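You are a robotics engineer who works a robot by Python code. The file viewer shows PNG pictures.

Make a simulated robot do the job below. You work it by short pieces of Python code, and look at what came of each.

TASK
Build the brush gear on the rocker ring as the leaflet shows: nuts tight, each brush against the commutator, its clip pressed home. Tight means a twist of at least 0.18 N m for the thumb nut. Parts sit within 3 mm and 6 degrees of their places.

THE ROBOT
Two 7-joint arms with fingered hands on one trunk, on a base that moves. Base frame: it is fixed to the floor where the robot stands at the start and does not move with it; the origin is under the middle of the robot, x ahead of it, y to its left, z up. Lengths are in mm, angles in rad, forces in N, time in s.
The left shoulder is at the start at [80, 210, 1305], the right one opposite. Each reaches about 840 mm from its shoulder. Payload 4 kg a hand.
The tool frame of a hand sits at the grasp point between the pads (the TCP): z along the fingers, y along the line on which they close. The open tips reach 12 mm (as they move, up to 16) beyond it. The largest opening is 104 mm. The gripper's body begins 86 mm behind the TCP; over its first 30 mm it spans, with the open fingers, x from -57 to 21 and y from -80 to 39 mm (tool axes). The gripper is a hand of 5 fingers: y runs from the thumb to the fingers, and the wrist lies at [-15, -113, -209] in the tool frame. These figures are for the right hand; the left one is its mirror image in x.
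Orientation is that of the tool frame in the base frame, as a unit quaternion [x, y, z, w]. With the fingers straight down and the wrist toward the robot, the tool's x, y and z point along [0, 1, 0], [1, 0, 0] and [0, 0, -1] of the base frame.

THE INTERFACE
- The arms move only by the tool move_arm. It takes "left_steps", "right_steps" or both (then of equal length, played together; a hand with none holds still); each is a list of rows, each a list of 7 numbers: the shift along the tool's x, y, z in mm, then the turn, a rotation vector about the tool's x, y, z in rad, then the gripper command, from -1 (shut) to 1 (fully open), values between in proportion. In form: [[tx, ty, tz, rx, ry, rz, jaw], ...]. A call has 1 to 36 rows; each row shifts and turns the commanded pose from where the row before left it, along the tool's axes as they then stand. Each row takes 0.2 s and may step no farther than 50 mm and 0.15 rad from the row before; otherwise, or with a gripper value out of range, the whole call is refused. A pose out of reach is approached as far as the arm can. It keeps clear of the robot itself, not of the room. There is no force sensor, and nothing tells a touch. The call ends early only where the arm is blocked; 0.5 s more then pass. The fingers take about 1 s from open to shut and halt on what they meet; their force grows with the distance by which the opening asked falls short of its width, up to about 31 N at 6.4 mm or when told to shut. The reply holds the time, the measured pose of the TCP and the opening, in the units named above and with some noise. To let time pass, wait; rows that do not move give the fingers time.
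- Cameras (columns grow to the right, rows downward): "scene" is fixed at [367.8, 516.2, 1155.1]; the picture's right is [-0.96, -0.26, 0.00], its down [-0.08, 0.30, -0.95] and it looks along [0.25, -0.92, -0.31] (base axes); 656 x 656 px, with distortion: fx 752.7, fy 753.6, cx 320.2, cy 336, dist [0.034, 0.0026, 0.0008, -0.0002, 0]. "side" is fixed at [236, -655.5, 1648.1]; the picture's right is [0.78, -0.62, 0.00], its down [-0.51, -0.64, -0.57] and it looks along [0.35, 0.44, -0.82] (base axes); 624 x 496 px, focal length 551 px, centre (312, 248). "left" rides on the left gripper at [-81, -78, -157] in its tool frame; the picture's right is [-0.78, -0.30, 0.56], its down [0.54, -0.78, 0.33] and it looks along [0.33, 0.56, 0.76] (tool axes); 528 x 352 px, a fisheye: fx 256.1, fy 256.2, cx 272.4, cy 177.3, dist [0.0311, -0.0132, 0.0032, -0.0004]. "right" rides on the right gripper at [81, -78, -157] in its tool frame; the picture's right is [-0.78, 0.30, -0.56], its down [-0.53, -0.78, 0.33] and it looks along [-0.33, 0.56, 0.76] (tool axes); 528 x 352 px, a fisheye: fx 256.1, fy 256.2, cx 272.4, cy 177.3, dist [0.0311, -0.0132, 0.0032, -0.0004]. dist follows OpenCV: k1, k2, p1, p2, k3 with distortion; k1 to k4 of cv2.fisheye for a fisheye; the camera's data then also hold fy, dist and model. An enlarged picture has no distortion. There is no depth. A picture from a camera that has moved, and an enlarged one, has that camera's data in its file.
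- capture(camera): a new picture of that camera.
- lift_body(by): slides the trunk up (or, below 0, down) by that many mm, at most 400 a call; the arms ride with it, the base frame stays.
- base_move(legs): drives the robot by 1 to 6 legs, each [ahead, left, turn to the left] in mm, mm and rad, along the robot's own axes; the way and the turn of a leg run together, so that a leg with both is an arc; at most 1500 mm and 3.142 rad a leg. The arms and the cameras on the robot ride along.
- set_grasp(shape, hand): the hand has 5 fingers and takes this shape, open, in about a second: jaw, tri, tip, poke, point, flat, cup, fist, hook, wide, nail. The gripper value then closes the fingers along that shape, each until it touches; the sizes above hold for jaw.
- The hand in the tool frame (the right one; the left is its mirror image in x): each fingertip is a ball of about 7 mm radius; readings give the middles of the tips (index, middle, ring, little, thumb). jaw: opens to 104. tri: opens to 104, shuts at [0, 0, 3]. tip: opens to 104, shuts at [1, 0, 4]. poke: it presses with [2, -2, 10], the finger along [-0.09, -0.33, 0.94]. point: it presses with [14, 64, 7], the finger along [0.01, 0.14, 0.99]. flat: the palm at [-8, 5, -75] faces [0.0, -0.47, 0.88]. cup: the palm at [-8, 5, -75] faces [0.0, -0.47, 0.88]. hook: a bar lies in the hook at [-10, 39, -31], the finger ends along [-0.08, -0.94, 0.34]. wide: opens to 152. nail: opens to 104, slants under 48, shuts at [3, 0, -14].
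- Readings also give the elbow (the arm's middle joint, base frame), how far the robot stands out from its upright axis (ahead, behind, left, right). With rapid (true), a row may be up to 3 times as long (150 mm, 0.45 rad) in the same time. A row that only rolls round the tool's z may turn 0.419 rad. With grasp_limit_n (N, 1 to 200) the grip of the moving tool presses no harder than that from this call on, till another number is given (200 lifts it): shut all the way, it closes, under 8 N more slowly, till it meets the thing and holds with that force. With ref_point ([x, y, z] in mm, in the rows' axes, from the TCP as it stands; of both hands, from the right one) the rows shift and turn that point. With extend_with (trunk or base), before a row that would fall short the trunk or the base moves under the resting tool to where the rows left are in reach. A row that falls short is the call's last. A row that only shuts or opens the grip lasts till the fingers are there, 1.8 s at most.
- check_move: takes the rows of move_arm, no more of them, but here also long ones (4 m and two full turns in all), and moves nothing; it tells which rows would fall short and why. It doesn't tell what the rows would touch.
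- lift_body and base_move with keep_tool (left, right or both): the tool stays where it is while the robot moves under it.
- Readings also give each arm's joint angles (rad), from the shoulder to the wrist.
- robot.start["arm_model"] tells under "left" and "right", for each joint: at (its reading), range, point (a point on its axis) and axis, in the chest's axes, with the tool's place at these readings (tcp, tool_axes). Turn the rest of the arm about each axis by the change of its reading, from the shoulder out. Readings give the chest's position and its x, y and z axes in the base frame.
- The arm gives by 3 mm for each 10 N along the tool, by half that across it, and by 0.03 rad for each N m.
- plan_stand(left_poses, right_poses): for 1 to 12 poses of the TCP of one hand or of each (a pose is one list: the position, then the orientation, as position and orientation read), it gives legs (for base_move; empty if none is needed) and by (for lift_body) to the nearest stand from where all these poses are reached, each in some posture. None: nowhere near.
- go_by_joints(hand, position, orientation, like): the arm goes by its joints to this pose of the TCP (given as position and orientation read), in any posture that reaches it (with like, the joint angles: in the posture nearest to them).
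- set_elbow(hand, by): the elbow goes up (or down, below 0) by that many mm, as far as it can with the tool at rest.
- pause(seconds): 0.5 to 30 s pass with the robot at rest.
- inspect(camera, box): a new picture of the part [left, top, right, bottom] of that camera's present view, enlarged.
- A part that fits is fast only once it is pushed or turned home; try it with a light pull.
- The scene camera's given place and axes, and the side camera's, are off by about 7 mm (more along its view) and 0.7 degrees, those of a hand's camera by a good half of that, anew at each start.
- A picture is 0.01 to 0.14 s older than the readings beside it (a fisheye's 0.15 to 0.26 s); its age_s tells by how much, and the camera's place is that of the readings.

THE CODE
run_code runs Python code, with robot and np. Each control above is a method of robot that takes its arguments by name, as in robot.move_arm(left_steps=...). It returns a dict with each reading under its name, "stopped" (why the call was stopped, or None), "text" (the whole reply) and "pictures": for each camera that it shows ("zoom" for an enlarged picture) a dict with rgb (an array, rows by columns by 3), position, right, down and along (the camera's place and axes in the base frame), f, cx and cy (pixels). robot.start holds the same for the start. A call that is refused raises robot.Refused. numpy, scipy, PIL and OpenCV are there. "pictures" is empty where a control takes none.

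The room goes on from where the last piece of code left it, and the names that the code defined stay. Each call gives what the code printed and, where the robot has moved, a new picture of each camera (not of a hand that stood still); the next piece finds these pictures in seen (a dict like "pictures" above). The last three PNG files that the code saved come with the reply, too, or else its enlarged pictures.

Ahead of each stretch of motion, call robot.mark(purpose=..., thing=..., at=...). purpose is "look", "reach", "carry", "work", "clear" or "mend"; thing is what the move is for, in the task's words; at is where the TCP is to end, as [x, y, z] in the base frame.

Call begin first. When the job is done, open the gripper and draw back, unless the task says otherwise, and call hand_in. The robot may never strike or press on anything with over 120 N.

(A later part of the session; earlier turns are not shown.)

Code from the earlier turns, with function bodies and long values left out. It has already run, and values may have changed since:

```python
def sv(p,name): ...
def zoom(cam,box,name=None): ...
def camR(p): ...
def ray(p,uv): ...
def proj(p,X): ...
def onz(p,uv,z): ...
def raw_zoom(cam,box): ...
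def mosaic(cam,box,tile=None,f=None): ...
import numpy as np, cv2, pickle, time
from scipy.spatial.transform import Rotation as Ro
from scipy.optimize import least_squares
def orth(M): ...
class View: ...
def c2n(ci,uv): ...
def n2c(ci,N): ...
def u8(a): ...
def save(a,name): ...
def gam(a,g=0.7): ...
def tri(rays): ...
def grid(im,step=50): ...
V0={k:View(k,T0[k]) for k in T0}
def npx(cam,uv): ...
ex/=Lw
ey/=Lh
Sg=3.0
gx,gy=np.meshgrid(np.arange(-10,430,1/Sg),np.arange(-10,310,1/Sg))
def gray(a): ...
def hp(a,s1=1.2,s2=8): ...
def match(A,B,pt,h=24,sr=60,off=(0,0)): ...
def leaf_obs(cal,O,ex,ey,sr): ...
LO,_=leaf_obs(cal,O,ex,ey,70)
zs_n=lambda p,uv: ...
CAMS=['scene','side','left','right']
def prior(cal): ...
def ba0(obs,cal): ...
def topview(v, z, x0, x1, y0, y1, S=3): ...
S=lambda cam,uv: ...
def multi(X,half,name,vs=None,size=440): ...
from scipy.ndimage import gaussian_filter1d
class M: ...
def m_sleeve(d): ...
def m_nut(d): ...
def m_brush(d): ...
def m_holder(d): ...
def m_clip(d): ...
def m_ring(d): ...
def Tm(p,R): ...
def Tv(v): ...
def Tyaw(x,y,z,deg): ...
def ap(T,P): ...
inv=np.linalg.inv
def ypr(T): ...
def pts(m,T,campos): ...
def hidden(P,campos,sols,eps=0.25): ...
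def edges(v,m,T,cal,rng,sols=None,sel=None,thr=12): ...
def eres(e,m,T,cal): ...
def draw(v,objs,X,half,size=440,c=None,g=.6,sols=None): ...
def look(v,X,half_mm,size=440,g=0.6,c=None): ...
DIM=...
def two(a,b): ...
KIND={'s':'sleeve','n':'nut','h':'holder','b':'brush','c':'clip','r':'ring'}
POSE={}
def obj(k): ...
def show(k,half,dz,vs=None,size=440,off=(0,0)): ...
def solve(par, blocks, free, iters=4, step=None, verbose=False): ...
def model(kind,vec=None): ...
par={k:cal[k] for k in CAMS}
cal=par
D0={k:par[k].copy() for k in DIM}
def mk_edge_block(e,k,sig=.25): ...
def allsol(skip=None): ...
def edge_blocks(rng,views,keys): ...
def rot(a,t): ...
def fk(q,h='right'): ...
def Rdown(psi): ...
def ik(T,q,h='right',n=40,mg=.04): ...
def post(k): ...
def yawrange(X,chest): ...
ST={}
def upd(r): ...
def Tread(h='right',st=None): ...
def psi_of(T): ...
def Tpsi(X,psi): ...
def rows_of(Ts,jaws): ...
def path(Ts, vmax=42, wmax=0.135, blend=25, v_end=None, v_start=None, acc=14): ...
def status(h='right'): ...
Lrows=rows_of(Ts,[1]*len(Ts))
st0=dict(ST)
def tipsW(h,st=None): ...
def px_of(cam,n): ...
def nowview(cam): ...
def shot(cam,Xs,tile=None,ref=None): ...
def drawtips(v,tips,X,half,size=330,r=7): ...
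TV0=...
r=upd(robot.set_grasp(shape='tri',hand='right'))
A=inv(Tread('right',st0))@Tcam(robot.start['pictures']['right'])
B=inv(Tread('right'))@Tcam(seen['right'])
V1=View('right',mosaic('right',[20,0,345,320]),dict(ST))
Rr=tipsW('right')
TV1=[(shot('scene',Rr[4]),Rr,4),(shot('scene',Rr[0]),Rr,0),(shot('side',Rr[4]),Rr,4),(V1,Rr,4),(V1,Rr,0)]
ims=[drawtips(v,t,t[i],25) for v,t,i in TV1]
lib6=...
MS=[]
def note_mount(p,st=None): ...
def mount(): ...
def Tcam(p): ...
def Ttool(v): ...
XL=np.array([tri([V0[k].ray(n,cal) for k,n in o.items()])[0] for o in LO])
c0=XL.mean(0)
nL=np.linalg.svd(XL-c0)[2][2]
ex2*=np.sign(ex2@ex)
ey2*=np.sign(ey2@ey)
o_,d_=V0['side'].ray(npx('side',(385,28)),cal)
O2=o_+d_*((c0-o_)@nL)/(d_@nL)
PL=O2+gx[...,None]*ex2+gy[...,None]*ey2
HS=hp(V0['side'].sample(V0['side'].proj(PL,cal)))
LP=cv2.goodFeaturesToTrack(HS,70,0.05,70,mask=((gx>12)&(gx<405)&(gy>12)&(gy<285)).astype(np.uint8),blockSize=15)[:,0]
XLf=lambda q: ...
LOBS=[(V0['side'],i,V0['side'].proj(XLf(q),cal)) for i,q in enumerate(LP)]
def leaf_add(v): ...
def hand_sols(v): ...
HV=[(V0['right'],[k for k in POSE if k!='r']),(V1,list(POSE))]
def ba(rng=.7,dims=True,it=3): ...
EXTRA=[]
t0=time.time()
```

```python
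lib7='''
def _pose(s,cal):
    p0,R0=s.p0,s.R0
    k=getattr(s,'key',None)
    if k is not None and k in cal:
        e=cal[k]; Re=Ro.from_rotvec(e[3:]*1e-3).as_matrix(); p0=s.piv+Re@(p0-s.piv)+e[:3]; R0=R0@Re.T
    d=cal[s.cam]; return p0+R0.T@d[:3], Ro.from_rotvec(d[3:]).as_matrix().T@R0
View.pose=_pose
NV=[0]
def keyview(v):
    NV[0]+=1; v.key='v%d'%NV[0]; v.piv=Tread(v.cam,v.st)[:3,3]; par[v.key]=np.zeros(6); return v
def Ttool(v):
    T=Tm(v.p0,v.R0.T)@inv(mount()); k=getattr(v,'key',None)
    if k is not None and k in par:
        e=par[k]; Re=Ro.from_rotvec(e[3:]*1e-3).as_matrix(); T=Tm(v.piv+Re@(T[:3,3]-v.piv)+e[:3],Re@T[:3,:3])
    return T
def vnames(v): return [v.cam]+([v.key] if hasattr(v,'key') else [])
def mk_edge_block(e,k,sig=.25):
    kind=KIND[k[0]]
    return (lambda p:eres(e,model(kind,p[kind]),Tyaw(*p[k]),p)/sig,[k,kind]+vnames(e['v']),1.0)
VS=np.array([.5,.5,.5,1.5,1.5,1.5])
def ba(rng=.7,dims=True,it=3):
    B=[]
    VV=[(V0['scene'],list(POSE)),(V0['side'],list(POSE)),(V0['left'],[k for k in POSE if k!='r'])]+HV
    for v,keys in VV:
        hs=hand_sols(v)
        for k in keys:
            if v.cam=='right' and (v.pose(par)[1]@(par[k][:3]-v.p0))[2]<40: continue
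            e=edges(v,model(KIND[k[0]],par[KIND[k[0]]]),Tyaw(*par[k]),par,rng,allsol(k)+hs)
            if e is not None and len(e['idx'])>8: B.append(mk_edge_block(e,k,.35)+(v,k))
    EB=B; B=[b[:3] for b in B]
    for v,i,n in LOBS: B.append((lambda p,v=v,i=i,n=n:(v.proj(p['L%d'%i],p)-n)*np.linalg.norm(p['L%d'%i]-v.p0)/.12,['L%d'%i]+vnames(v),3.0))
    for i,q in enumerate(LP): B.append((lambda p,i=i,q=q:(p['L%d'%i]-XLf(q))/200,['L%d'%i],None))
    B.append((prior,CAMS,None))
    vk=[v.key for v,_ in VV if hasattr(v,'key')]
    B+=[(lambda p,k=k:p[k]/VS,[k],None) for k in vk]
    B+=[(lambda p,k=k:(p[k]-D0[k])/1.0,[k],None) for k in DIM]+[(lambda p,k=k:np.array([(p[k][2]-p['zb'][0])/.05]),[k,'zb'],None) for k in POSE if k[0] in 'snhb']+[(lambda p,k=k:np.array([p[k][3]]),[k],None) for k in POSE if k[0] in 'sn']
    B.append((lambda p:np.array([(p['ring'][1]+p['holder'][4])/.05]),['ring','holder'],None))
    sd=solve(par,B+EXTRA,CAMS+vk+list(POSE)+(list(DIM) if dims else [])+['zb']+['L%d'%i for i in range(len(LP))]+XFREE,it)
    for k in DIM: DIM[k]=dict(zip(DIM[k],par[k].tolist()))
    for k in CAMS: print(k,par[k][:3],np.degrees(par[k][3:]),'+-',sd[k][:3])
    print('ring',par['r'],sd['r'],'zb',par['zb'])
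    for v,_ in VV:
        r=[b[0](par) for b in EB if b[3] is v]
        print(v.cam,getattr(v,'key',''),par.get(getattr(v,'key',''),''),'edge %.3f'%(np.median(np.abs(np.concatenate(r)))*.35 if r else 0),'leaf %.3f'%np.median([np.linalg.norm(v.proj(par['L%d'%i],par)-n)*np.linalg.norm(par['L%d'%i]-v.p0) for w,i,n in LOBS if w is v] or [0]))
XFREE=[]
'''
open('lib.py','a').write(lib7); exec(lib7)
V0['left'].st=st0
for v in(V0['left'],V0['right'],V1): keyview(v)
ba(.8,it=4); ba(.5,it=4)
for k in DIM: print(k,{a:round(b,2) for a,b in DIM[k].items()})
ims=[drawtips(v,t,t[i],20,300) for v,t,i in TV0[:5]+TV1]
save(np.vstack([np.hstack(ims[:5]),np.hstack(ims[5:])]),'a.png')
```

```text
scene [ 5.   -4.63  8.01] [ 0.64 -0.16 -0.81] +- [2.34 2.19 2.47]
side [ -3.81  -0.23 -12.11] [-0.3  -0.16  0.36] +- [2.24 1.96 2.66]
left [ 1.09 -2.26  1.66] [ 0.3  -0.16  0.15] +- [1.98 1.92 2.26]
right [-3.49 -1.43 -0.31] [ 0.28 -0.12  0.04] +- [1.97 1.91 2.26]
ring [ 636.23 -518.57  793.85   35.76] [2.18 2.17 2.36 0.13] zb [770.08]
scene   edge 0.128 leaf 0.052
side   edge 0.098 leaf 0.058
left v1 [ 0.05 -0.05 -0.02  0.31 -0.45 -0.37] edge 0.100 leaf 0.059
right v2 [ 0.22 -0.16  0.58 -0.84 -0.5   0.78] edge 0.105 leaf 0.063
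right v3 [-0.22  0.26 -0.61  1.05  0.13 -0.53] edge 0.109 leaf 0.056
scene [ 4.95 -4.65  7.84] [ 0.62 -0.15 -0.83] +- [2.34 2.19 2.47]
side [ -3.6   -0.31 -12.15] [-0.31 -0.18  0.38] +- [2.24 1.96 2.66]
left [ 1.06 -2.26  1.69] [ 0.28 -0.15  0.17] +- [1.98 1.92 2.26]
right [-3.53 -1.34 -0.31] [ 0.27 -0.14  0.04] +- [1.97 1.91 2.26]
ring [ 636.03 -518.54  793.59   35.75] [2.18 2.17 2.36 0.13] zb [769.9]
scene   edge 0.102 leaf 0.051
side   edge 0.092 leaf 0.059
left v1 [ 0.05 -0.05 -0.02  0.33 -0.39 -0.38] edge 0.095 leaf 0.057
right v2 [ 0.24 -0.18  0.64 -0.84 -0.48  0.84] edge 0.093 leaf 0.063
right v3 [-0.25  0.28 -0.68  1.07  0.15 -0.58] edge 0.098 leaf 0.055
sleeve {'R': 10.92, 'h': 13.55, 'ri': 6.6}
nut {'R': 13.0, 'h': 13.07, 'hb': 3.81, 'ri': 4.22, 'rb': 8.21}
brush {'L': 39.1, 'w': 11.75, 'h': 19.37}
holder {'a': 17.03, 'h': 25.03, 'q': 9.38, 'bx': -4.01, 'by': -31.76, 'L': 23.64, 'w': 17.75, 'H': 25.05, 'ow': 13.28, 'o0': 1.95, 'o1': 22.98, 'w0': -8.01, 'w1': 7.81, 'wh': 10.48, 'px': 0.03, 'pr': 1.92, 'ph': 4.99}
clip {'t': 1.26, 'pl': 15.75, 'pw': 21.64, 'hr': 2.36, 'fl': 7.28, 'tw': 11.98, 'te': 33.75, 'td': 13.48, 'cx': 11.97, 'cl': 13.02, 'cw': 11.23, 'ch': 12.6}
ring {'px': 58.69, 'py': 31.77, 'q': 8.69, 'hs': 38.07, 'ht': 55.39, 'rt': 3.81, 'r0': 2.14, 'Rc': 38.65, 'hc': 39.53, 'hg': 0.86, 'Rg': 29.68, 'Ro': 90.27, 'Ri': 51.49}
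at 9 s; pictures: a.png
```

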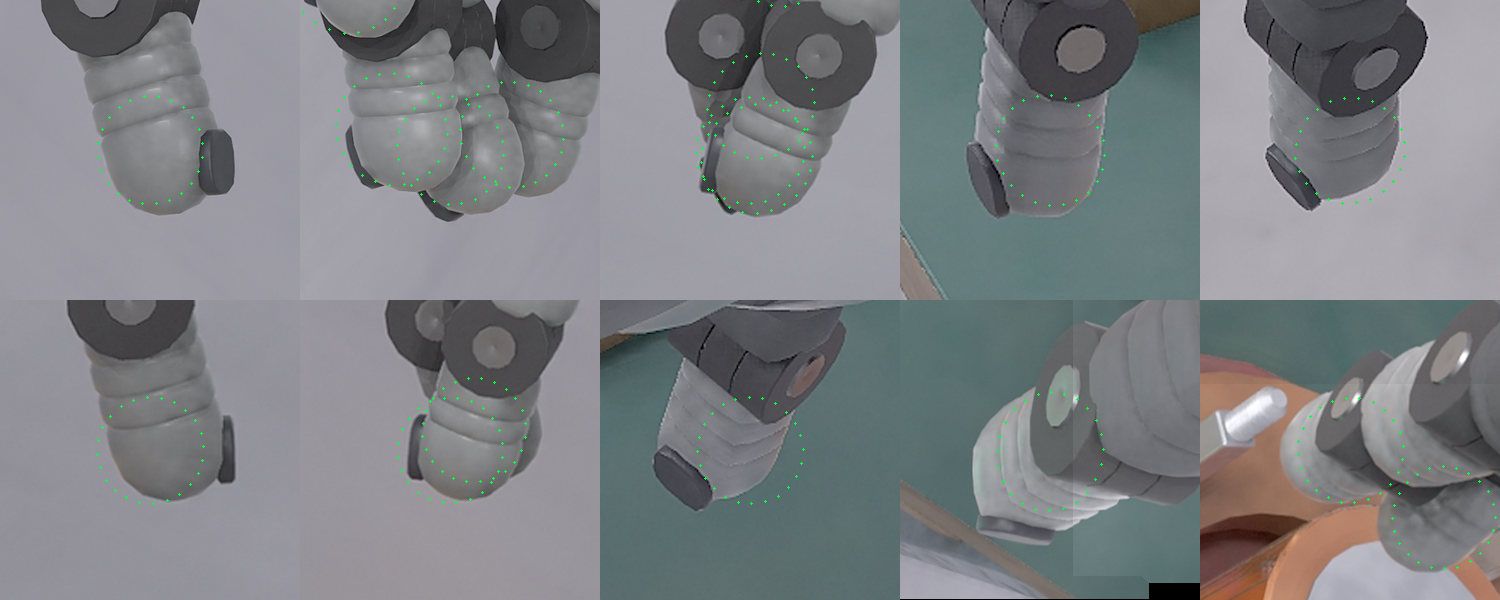

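```python
def ballfit(v,X,dvec,r0=7.3,span=(-85,85),off=(0,0),rng=2.5):
    cp,R=v.pose(cal); d=(X-cp)/np.linalg.norm(X-cp); a=dvec-d*(dvec@d); a/=np.linalg.norm(a); b=np.cross(d,a)
    an=np.radians(np.linspace(span[0],span[1],40)); U=np.cos(an)[:,None]*a+np.sin(an)[:,None]*b; c=np.array(off,float); r=r0
    for rg in(rng,rng/2,.6):
        C=X+c[0]*a+c[1]*b; s=np.arange(r-rg-.5,r+rg+.5,.05)
        im=gam(v.sample(v.proj(C+U[:,None]*s[None,:,None],cal)),.6); g=np.linalg.norm(gaussian_filter1d(im,3,axis=1,order=1),axis=2); g[:,:10]=0;g[:,-10:]=0
        rr=s[g.argmax(1)]; Q=c+np.stack([np.cos(an),np.sin(an)],1)*rr[:,None]
        x=least_squares(lambda x:np.r_[(np.linalg.norm(Q-x[:2],axis=1)-x[2])/.15,(x[2]-r0)/.1],[*c,r],loss='cauchy').x; c=x[:2];r=x[2]
    return X+c[0]*a+c[1]*b,r
TB=[];ims=[]
lst=[(TV0[0],'left',(-60,90)),(TV0[2],'right',(-90,90)),(TV0[3],'left',(-90,90)),(TV0[4],'right',(-90,90)),(TV0[6],'right',(-90,90)),(TV0[7],'right',(-90,90))]+[(t,'right',(-90,90)) for t in TV1]+[((V1,TV1[0][1],1),'right',(-90,90))]
for j,((v,t,i),h,sp) in enumerate(lst):
    if j==1: i=0
    C,r=ballfit(v,t[i],np.array([0,0,-1.]),r0=7.7 if i==4 else 7.1,span=(-90,90)); TB.append((v,h,i,v.proj(C,cal))); print(v.cam,h,i,C-t[i],round(r,2))
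    ims.append(drawtips(v,[C],t[i],15,240,r))
save(np.vstack([np.hstack(ims[:6]),np.hstack(ims[6:])]),'a.png')
```

```text
scene left 4 [-1.87 -0.39 -0.62] 7.73
scene right 0 [-0.47 -0.03  0.2 ] 7.59
side left 4 [-1.59 -0.01 -0.77] 7.31
side right 4 [-0.91  3.05  1.84] 8.93
right right 4 [-0.71  0.36 -0.28] 8.83
right right 0 [-0.42  2.37 -1.56] 6.99
scene right 4 [-2.64 -0.61  1.69] 8.2
scene right 0 [-1.91 -0.64  1.  ] 7.52
side right 4 [ 0.58 -0.3   0.09] 7.76
right right 4 [-2.14  0.92 -0.76] 8.46
right right 0 [ 0.51 -1.68  1.26] 7.32
right right 1 [-1.16  1.35 -1.8 ] 6.7
at 9 s; pictures: a.png
```

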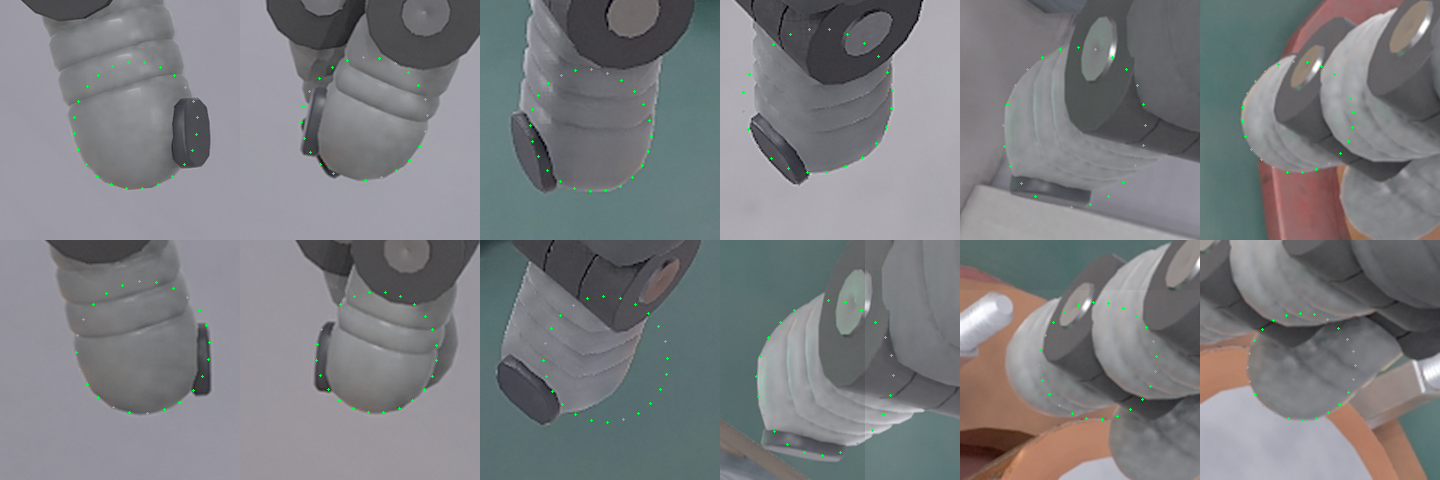

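```python
def tip_block(v,X,n,sig=1.0): return (lambda p:(v.proj(X,p)-n)*np.linalg.norm(X-v.p0)/sig,vnames(v),None)
for j in(0,1,2,6,7):
    (v,t,i),h,sp=lst[j]; i=TB[j][2]; EXTRA.append(tip_block(v,t[i],TB[j][3]))
v,t,i=TV1[2]; _,ci=look(v,t[i],15,240); EXTRA.append(tip_block(v,t[i],c2n(ci,(92,125))))
v,t,i=TV0[4]; _,ci=look(v,t[i],15,240); EXTRA.append(tip_block(v,t[i],c2n(ci,(106,113))))
ba(.5,it=3)
lib8='''
JAW=[1.0]
def jw(w): return float(np.clip(2*w/104-1,-1,1))
CUR=[None]
def go(Ts,w=None,wspan=(0,.7),lim=None,extra=0,check=True,**kw):
    # Ts: waypoints after the present pose CUR; w: opening to reach on the way
    P=path([CUR[0]]+list(Ts),**kw); n=len(P)-1
    j0=JAW[0]; j1=j0 if w is None else jw(w)
    js=[j0+(j1-j0)*np.clip(((i+1)/n-wspan[0])/(wspan[1]-wspan[0]),0,1) for i in range(n)]
    rows=rows_of(P,js)+[[0,0,0,0,0,0,j1]]*extra
    return send(rows,P[-1],lim,check)
def send(rows,Tend,lim=None,check=True):
    for i in range(0,len(rows),36):
        ch=rows[i:i+36]
        if check:
            t=robot.check_move(right_steps=ch)['text']
            if not t.startswith('every row is in reach'): print(t); raise RuntimeError('not in reach')
        r=upd(robot.move_arm(right_steps=ch,**({} if lim is None else dict(grasp_limit_n=lim)))); JAW[0]=ch[-1][6]
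        if r.get('stopped'): CUR[0]=Tread(); status(); raise RuntimeError('stopped')
    CUR[0]=Tend; status(); return r
def grip(w,lim=None):
    r=send([[0,0,0,0,0,0,jw(w) if w>0 else -1]],CUR[0],lim,False); print('tips',ST['right_fingertips']); return r
def mark(p,t,T): robot.mark(purpose=p,thing=t,at=[round(float(a),1) for a in (T[:3,3] if np.ndim(T)==2 else T)])
def up(T,dz): T=T.copy(); T[2,3]+=dz; return T
'''
open('lib.py','a').write(lib8); exec(lib8)
CUR[0]=Tpsi([514.4,-433.9,960],0)
zb=par['zb'][0]
Tg=Tpsi([*par['s4'][:2],zb+13],15); print(Tg[:3,3])
mark('reach','insulating sleeve',Tg)
r=go([up(Tg,75),up(Tg,28)],w=38,blend=50)
print(ST['right_fingertips'])
```

```text
scene [ 3.82 -4.08  6.44] [ 0.62 -0.22 -0.86] +- [1.12 0.56 1.34]
side [ -0.9   -0.61 -13.68] [-0.32 -0.23  0.32] +- [0.82 0.52 1.31]
left [ 0.45 -3.59  2.47] [ 0.24 -0.17  0.12] +- [0.85 0.77 0.71]
right [-2.57 -2.05  0.91] [ 0.3  -0.16 -0.01] +- [0.71 0.59 0.57]
ring [ 638.79 -519.72  792.22   35.82] [0.62 0.82 0.64 0.1 ] zb [768.47]
scene   edge 0.101 leaf 0.051
side   edge 0.094 leaf 0.058
left v1 [ 0.1  -0.05 -0.    0.33 -0.33 -0.23] edge 0.097 leaf 0.057
right v2 [-0.13 -0.1   0.8  -0.8  -0.46  0.92] edge 0.093 leaf 0.063
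right v3 [ 0.16  0.18 -0.83  1.06  0.19 -0.55] edge 0.099 leaf 0.054
[ 538.52 -312.17  781.47]
t 11.2 pos [ 537.6 -310.9  807.1] psi 14.79 lean [-0.05 -0.25] w 36.9 q [ 0.16 -0.4  -0.12  2.17  0.15 -1.16 -0.34] elb [143.1, -339.6, 940.6]
[[7.8, 26.2, 4.4], [-8.7, 26.3, 4.3], [-24.8, -7.1, -55.5], [-35.6, -9.9, -62.0], [0.4, -26.1, 3.1]]
at 11 s; pictures: scene, right, side
```

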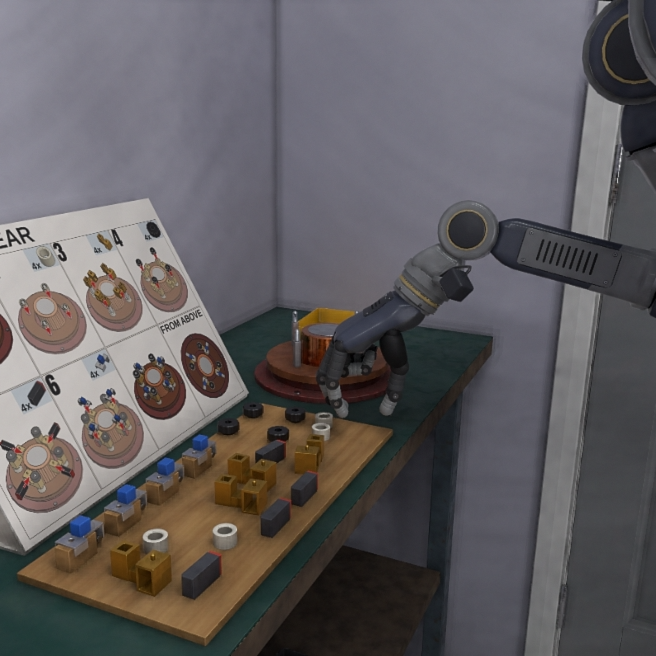

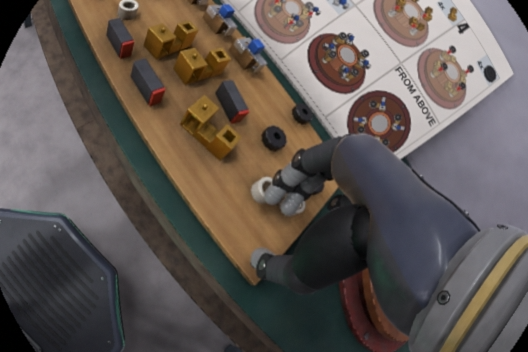

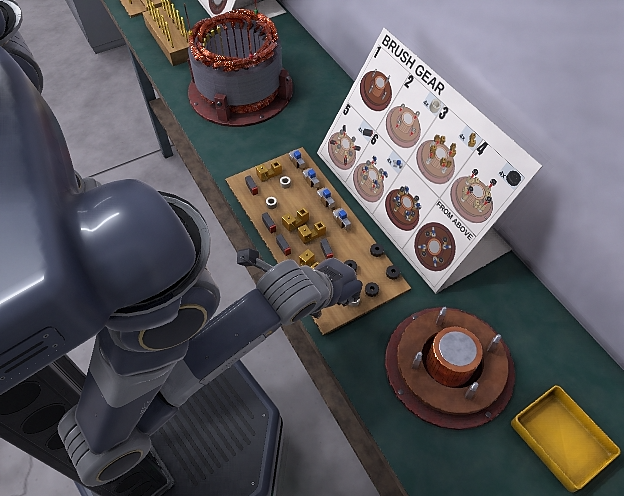

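```python
print(r['text'])
P=path([Tpsi([514.4,-433.9,960],0),up(Tg,75),up(Tg,28)],blend=50)
for T in P: print(T[:3,3],round(psi_of(T),1))
zoom('scene',[290,360,410,470],'a.png'); zoom('right',[215,130,345,290],'b.png')
```

```text
t: 11.2
left_position: [396.6, 183.5, 630.3]
left_orientation: [0.707, 0.707, -0.001, 0.0]
left_width: 104.0
left_shape: jaw
left_fingertips: [[-5.5, 58.0, 2.6], [10.4, 59.7, 3.8], [27.9, 59.4, 0.1], [42.9, 57.2, -19.4], [0.1, -59.2, 2.3]]
left_joint angles: [-0.11, -0.756, 0.503, 1.595, 1.133, -0.476, -1.089]
left_elbow: [60.3, 76.4, 1000.5]
right_position: [537.6, -310.9, 807.1]
right_orientation: [0.61, 0.792, -0.002, 0.001]
right_width: 36.9
right_shape: tri
right_fingertips: [[7.8, 26.2, 4.4], [-8.7, 26.3, 4.3], [-24.8, -7.1, -55.5], [-35.6, -9.9, -62.0], [0.4, -26.1, 3.1]]
right_joint angles: [0.159, -0.401, -0.124, 2.171, 0.152, -1.159, -0.339]
right_elbow: [143.1, -339.6, 940.6]
right joints allow a turn about the tool's z of: [1.396, -1.396]
trunk travel left (down, up): [-580.0, 260.0]
robot x, y, heading: [194.7, -146.5, -0.001]
stands out: [406.0, 270.0, 398.0, 284.0]
chest position: [196.8, -146.4, 1205.8]
chest axes: [[1.0, 0.0001, -0.0003], [-0.0001, 1.0, -0.0003], [0.0003, 0.0003, 1.0]]
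[ 514.4 -433.9  960. ] 0.0
[ 515.73 -427.18  954.28] 0.8
[ 518.89 -411.24  940.73] 2.8
[ 523.87 -386.08  919.33] 5.9
[ 529.73 -356.51  894.18] 9.5
[ 535.56 -327.08  868.85] 13.2
[ 538.41 -312.69  839.54] 14.9
[ 538.52 -312.17  818.4 ] 15.0
[ 538.52 -312.17  809.47] 15.0
at 11 s; pictures: a.png, b.png
```

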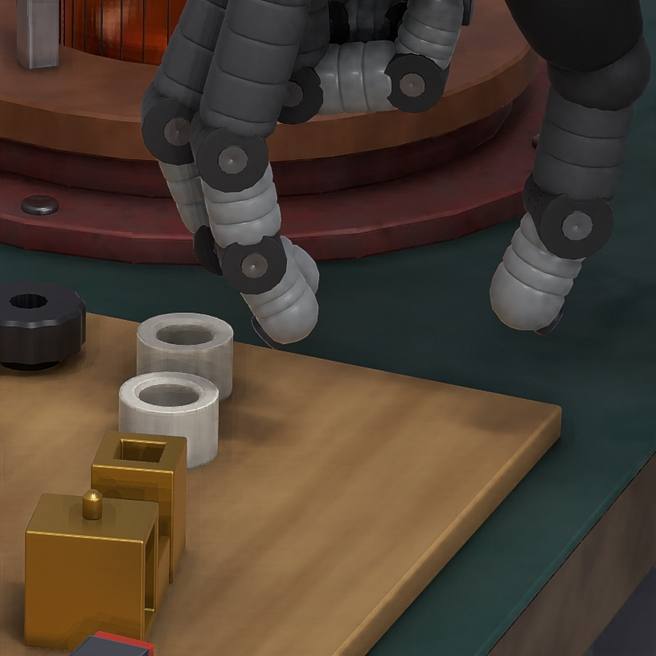

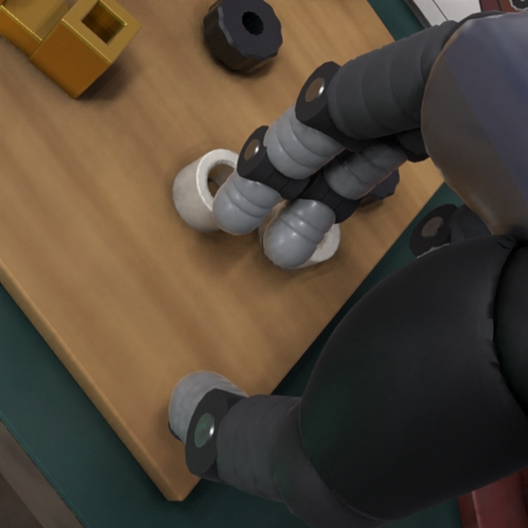

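```python
lib9='''
HREF=[None]
def handview(boxes=None,Xs=None):
    ts=[raw_zoom('right',b) for b in (boxes or [[212,166,300,254]])]
    v=View('right',ts,dict(ST))
    if Xs is not None:
        done=[]
        for X in Xs:
            if (v.pose(par)[1]@(np.asarray(X)-v.p0))[2]<30: continue
            u=px_of('right',v.proj(X,par))[0]
            if not(10<u[0]<518 and 10<u[1]<342) or any(np.abs(u-d).max()<18 for d in done): continue
            done.append(u); x0=int(np.clip(u[0]-44,0,440));y0=int(np.clip(u[1]-44,0,264)); ts.append(raw_zoom('right',[x0,y0,x0+88,y0+88]))
        v=View('right',ts,dict(ST))
    note_mount(ts[0]); return keyview(v)
def mk(k): return model(KIND[k[0]],par[KIND[k[0]]])
def PT_(p,k): return Tyaw(*p[k][:4])@(Tm([0,0,0],Ro.from_rotvec(np.radians([p[k][4],p[k][5],0])).as_matrix()) if len(p[k])>4 else np.eye(4))
def obj(k): return mk(k),PT_(par,k)
def allsol(skip=None): return [(PT_(par,k),mk(k).sol) for k in POSE if k!=skip]
def fit(views,static,free={},rngs=(1.5,.9,.5),sel={},extra=[],quiet=False,tool=None):
    # free: name -> prior sigmas (about the present value)
    p0={k:par[k].copy() for k in free}; vk=[v.key for v in views if hasattr(v,'key')]
    hv=[v for v in views if v.cam=='right']
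    for rng in rngs:
        B=[];info=[]
        for v in views:
            hs=hand_sols(v) if v.cam=='right' else (hand_sols(hv[0]) if hv else [])
            for k in (list(static) if hasattr(v,'key') else [])+list(free):
                m,T=obj(k)
                if (v.pose(par)[1]@(T[:3,3]-v.p0))[2]<40: continue
                e=edges(v,m,T,par,rng,allsol(k)+hs,sel=sel.get(k))
                if e is None or len(e['idx'])<5: continue
                sg=max(.2,rng/3.5)
                B.append((lambda p,e=e,m=m,k=k,sg=sg:eres(e,m,PT_(p,k),p)/sg,[k]+vnames(v),1.0)); info.append((v.cam,k,sg))
        n=len(B)
        B+=[(lambda p,k=k:p[k]/VS,[k],None) for k in vk]+[(lambda p,k=k:(p[k]-p0[k])/np.array(free[k]),[k],None) for k in free]+extra
        sd=solve(par,B,vk+list(free),3)
    if not quiet:
        print(' '.join('%s/%s:%d,%.2f'%(c[:2],k,len(b[0](par)),np.median(np.abs(b[0](par)))*sg) for (c,k,sg),b in zip(info,B[:n])))
        for k in vk+list(free): print(k,par[k],'+-',sd[k])
    return sd
def hand_sols(v):
    if v.st is None or v.cam!='right': return []
    t=np.array(v.st['right_fingertips']); s=[]
    for i,base in((0,[10,38,-80]),(1,[-10,38,-80]),(4,[5,-30,-95])):
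        tip=t[i]
        if tip[2]<-25: continue
        bul=max(0,(50-abs(tip[1]))*.42)
        for a in np.linspace(0,1,14): s.append(('s',tip+(np.array(base)-tip)*a+[0,np.sign(base[1])*bul*np.sin(np.pi*a**.7),0],8.3+11*a))
    for c in([-10,0,-90],[-30,5,-60],[-10,-30,-110],[-10,20,-90]): s.append(('s',np.array(c,float),30))
    return [(Ttool(v),s)]
def tstat(v):
    T=Ttool(v); print('tool',T[:3,3],'psi %.2f'%psi_of(T),'lean',np.degrees(T[:2,2]),' cmd',CUR[0][:3,3],'psi %.2f'%psi_of(CUR[0]),' diff',T[:3,3]-CUR[0][:3,3]); return T
'''
open('lib.py','a').write(lib9); exec(lib9)
V2=View('right',mosaic('right',[100,0,420,300]),dict(ST)); keyview(V2); note_mount(seen['right'])
vs=shot('scene',[[580,-300,780]])
n=npx('scene',(290+169*120/656,360+393*120/656-5*0)); X=vs.onz(n,zb+14,cal); print(X)
par['s4'][:2]=X[:2]
st=[k for k in POSE if k not in('s4','r')]
fit([V2,vs],st,{'s4':[5,5,.1,.01]},rngs=(2.5,1.2,.6))
tstat(V2)
al=[obj(k) for k in POSE]
save(np.hstack([draw(V2,al,[600,-250,780],90,700),draw(vs,al,[570,-300,790],50,700)]),'a.png')
```

```text
[ 580.92 -277.12  782.47]
ri/s1:45,0.10 ri/s2:90,0.17 ri/s3:16,0.04 ri/n1:112,0.15 ri/n3:106,0.21 ri/h2:124,0.06 ri/h3:125,0.05 ri/h4:127,0.09 ri/b2:63,0.10 ri/b3:63,0.05 ri/b4:63,0.10 ri/c2:47,0.07 ri/c3:102,0.06 ri/c4:109,0.06 ri/s4:19,0.10 sc/s4:39,0.16
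v4 [-1.09  0.44  0.81  0.24  1.39 -1.86] +- [0.04 0.03 0.06 0.22 0.3  0.17]
s4 [ 581.17 -277.53  768.36   -0.01] +- [0.09 0.11 0.07 0.01]
tool [ 537.03 -310.92  807.68] psi 14.94 lean [-0.09 -0.26]  cmd [ 538.52 -312.17  809.47] psi 15.00  diff [-1.49  1.25 -1.8 ]
at 11 s; pictures: a.png
```

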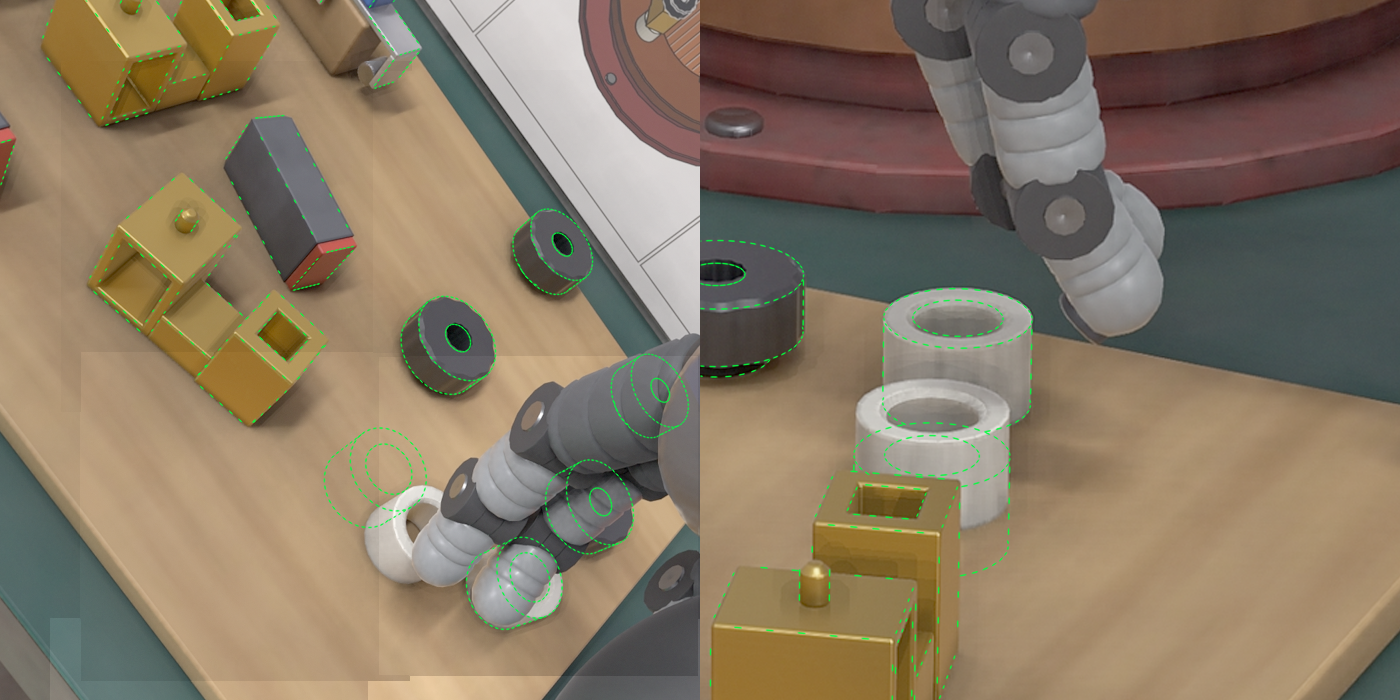

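```python
_,ci=look(vs,[570,-300,790],50,700); X=vs.onz(c2n(ci,(233,412)),zb+13.6,cal); print(X)
par['s4'][:2]=X[:2]
fit([V2,vs],st,{'s4':[5,5,.1,.01]},rngs=(1.5,1,.6))
HV.append((V2,[k for k in POSE if k not in('r','s4')])); print(leaf_add(V2))
al=[obj(k) for k in POSE]
Tt=tstat(V2); tips=ap(Tt,np.array(ST['right_fingertips']))
vs2=shot('scene',[[540,-310,800]])
save(np.vstack([np.hstack([draw(V2,al,par['s4'][:3],40,500),draw(vs,al,[570,-300,790],40,500)]),np.hstack([drawtips(V2,tips,Tt[:3,3],45,500),drawtips(vs2,tips,Tt[:3,3],45,500)])]),'a.png')
```

```text
[ 584.83 -291.37  782.07]
ri/s1:45,0.10 ri/s2:90,0.17 ri/s3:17,0.06 ri/n1:112,0.15 ri/n3:106,0.24 ri/h2:124,0.06 ri/h3:125,0.05 ri/h4:127,0.08 ri/b2:63,0.10 ri/b3:63,0.06 ri/b4:63,0.11 ri/c2:47,0.07 ri/c3:102,0.06 ri/c4:109,0.06 ri/s4:19,0.11 sc/s4:74,0.05
v4 [-1.1   0.44  0.82  0.22  1.41 -1.86] +- [0.04 0.03 0.06 0.22 0.3  0.17]
s4 [ 585.11 -291.98  768.41   -0.01] +- [0.05 0.14 0.07 0.01]
20
tool [ 537.03 -310.92  807.68] psi 14.94 lean [-0.09 -0.26]  cmd [ 538.52 -312.17  809.47] psi 15.00  diff [-1.49  1.25 -1.79]
at 11 s; pictures: a.png
```

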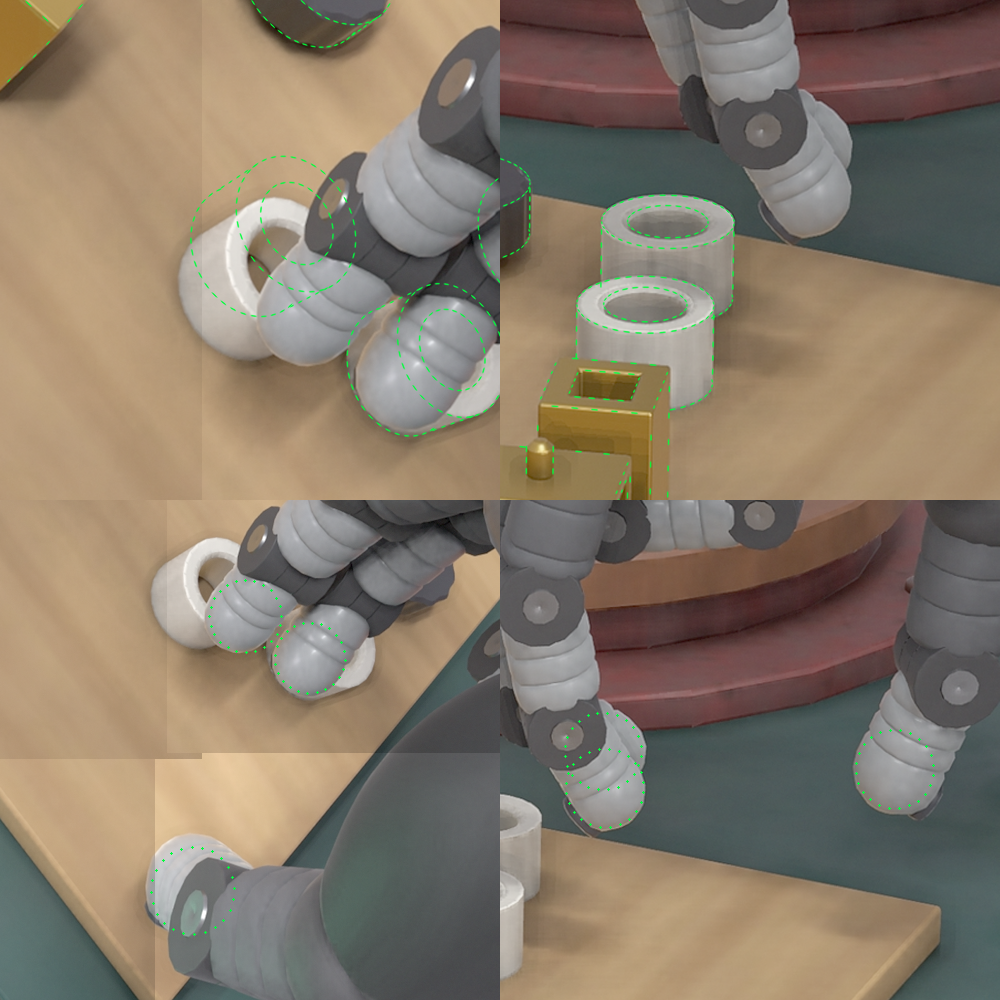

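```python
c=robot.capture(camera='right'); print(c['text'],c['pictures']['right']['age_s'],c['pictures']['right']['position'],V2.p0)
vh=handview(Xs=[par['s4'][:3]]); par[vh.key][:]=par[V2.key]; MS.pop()
vs=shot('scene',[[580,-300,780]]); vd=shot('side',[[580,-300,780]])
save(np.hstack([draw(v,al,par['s4'][:3],40,450) for v in(vh,vs,vd)]),'a.png')
print(open('now.json').read()[:600])
```

```text
taken 0.195 [ 441.7 -252.2  963.6] [ 441.7 -252.2  963.6]
{"scene": "pics/140_scene", "right": "pics/140_right", "left": "pics/140_left", "side": "pics/140_side"}
at 11 s; pictures: a.png
```

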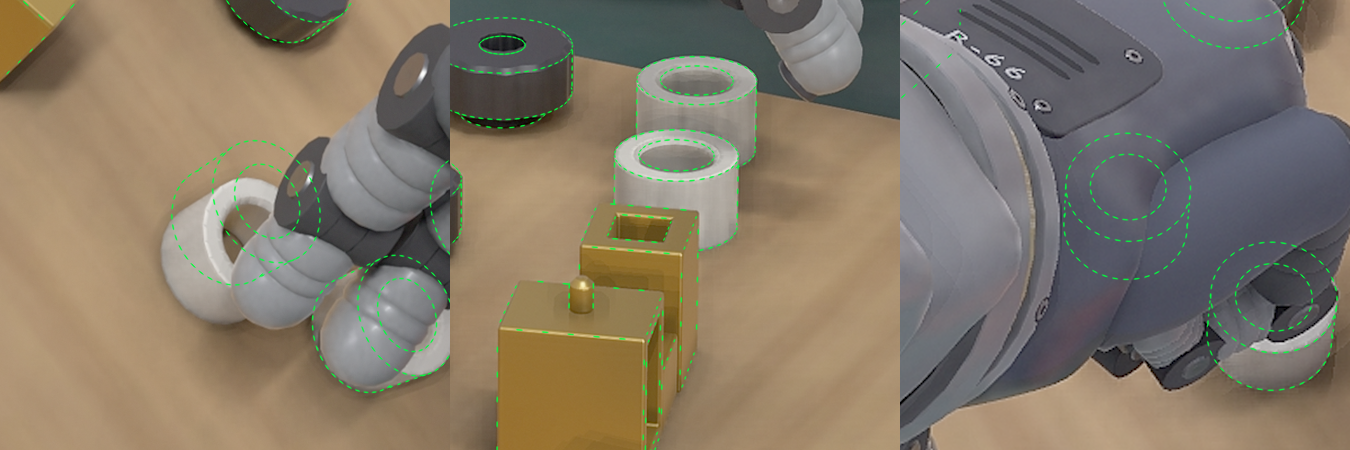

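```python
HV.pop(); LOBS[:]=[o for o in LOBS if o[0] is not V2]
Tg=Tpsi([*par['s4'][:2],zb+13],10)
mark('reach','insulating sleeve',Tg)
r=go([up(Tg,24)],w=34,extra=1)
V3=View('right',mosaic('right',[100,0,420,300]),dict(ST)); keyview(V3); note_mount(V3.tiles and raw_zoom('right',[212,166,300,254]))
vs=shot('scene',[par['s4'][:3]+[0,0,20]])
fit([V3,vs],st,{'s4':[5,5,.1,.01]},rngs=(2,1,.6)); Tt=tstat(V3); print(ST['right_fingertips'])
al=[obj(k) for k in POSE]; tips=ap(Tt,np.array(ST['right_fingertips']))
save(np.vstack([np.hstack([draw(V3,al,par['s4'][:3],40,500),draw(vs,al,par['s4'][:3],40,500)]),np.hstack([drawtips(V3,tips,Tt[:3,3],40,500),drawtips(vs,tips,Tt[:3,3],40,500)])]),'a.png')
```

```text
t 12.9 pos [ 584.4 -291.4  805.1] psi 10.07 lean [ 0.26 -0.22] w 34.3 q [ 0.14 -0.23 -0.25  2.05 -0.   -1.18 -0.09] elb [192.7, -348.5, 919.4]
ri/s1:79,0.11 ri/s2:15,0.05 ri/s3:35,0.09 ri/n1:88,0.15 ri/n3:87,0.24 ri/n4:66,0.20 ri/h2:126,0.05 ri/h3:126,0.06 ri/h4:126,0.10 ri/b2:12,0.10 ri/b3:48,0.05 ri/b4:63,0.10 ri/c1:6,0.04 ri/c2:96,0.07 ri/c3:101,0.05 ri/c4:109,0.05 ri/s4:89,0.08 sc/s4:77,0.07
v6 [-0.3   0.87 -0.05  2.14  0.22 -2.19] +- [0.03 0.02 0.05 0.22 0.38 0.14]
s4 [ 585.   -291.67  768.53   -0.01] +- [0.04 0.05 0.05 0.01]
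tool [ 584.21 -291.12  805.79] psi 10.01 lean [ 0.22 -0.21]  cmd [ 585.11 -291.98  805.47] psi 10.00  diff [-0.9   0.87  0.32]
[[8.1, 24.1, 4.3], [-9.3, 23.7, 3.4], [-24.8, -7.1, -55.5], [-37.1, -7.7, -62.2], [0.2, -24.8, 2.8]]
at 13 s; pictures: scene, right, side, a.png
```

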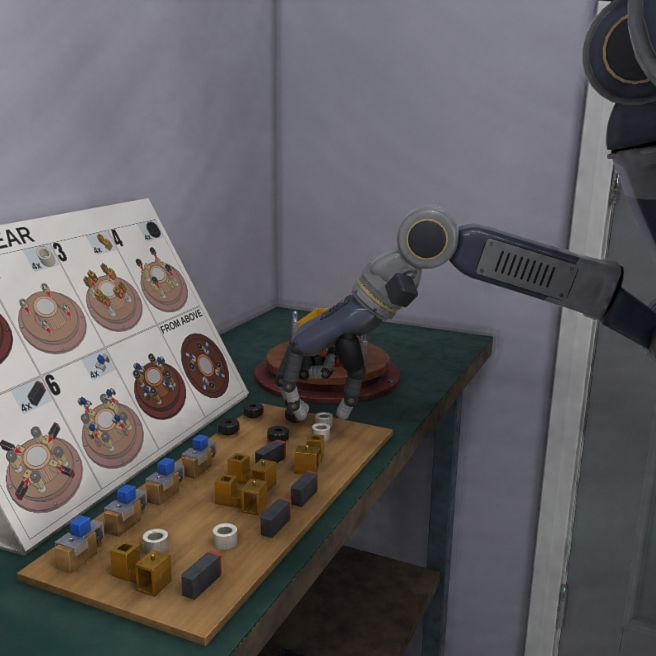

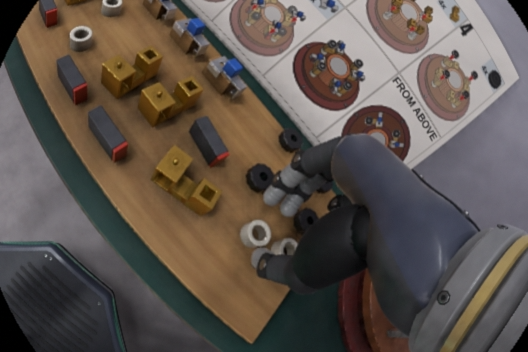

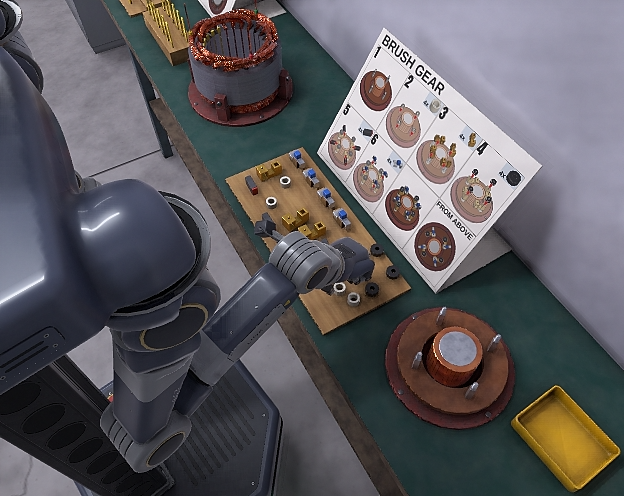

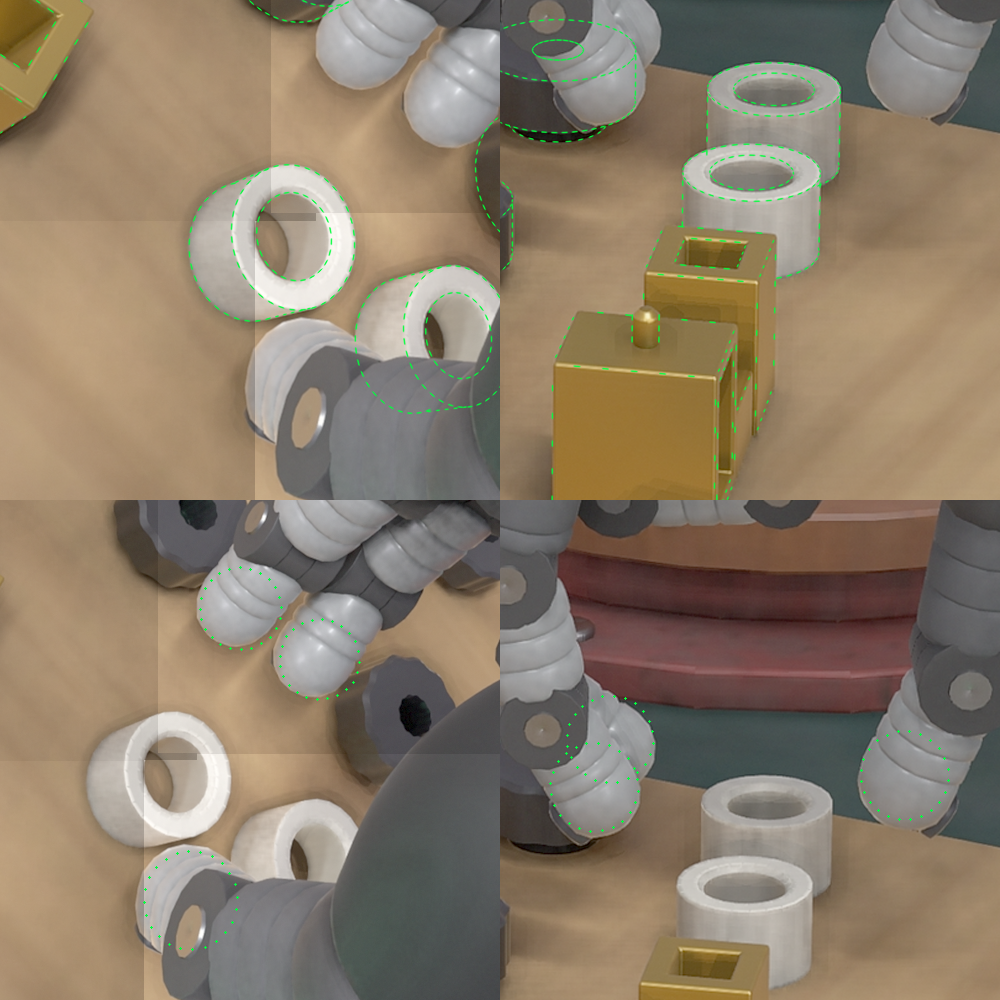

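```python
HV.append((V3,[k for k in POSE if k not in('r',)])); leaf_add(V3)
PS0={k:par[k].copy() for k in POSE}
def corr(Tt,Tgoal): # commanded pose that brings the true tool from Tt to Tgoal
    return CUR[0]@inv(Tt)@Tgoal
Tg=Tpsi([*par['s4'][:2],zb+13.3],10)@Tm([.4,-1,0],np.eye(3))
r=go([corr(Tt,Tg)],vmax=14,acc=6)
r=grip(0,10)
vh=handview(Xs=[par[k][:3] for k in('h4','h3','n1','b3')]); vs=shot('scene',[par['s4'][:3]+[0,0,15]])
par['s4']=np.r_[par['s4'],0,0]
fit([vh,vs],st,{'s4':[3,3,1,.01,4,4]},rngs=(2,1,.6)); Tt=tstat(vh)
print('in hand',(inv(Tt)@PT_(par,'s4'))[:3,3])
al=[obj(k) for k in POSE]
save(np.hstack([draw(vh,al,par['s4'][:3]+[0,0,10],35,500),draw(vs,al,par['s4'][:3]+[0,0,10],35,500)]),'a.png')
```

```text
t 14.0 pos [ 583.6 -289.3  782.5] psi 10.14 lean [-0.03  0.32] w 34.3 q [ 0.14 -0.25 -0.24  1.99  0.01 -1.1  -0.11] elb [180.1, -348.6, 919.8]
t 15.3 pos [ 583.7 -291.7  782.2] psi 10.14 lean [-0.42  0.21] w 14.4 q [ 0.14 -0.24 -0.24  1.99  0.01 -1.11 -0.1 ] elb [186.9, -346.9, 917.9]
tips [[8.8, 9.9, 3.8], [-8.3, 14.1, 4.0], [-24.4, -6.9, -56.4], [-36.0, -8.1, -62.6], [0.1, -17.8, 3.3]]
ri/s3:9,0.15 ri/n1:74,0.19 ri/n3:65,0.24 ri/h2:60,0.09 ri/h3:126,0.07 ri/h4:101,0.09 ri/b2:30,0.07 ri/b3:63,0.07 ri/b4:43,0.15 ri/c3:10,0.02 ri/c4:42,0.07 ri/s4:46,0.12 sc/s4:42,0.11
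v7 [-0.53 -0.38  1.68  1.72 -6.72 -1.75] +- [0.04 0.02 0.07 0.47 0.5  0.27]
s4 [ 583.63 -292.82  768.47   -0.01   -0.73    6.56] +- [0.13 0.14 0.09 0.01 0.38 0.45]
tool [ 583.2  -290.07  783.38] psi 10.04 lean [-0.04  0.28]  cmd [ 584.76 -292.23  781.46] psi 9.99  diff [-1.56  2.16  1.93]
in hand [-2.86 -0.06 14.9 ]
at 15 s; pictures: scene, right, side, a.png
```

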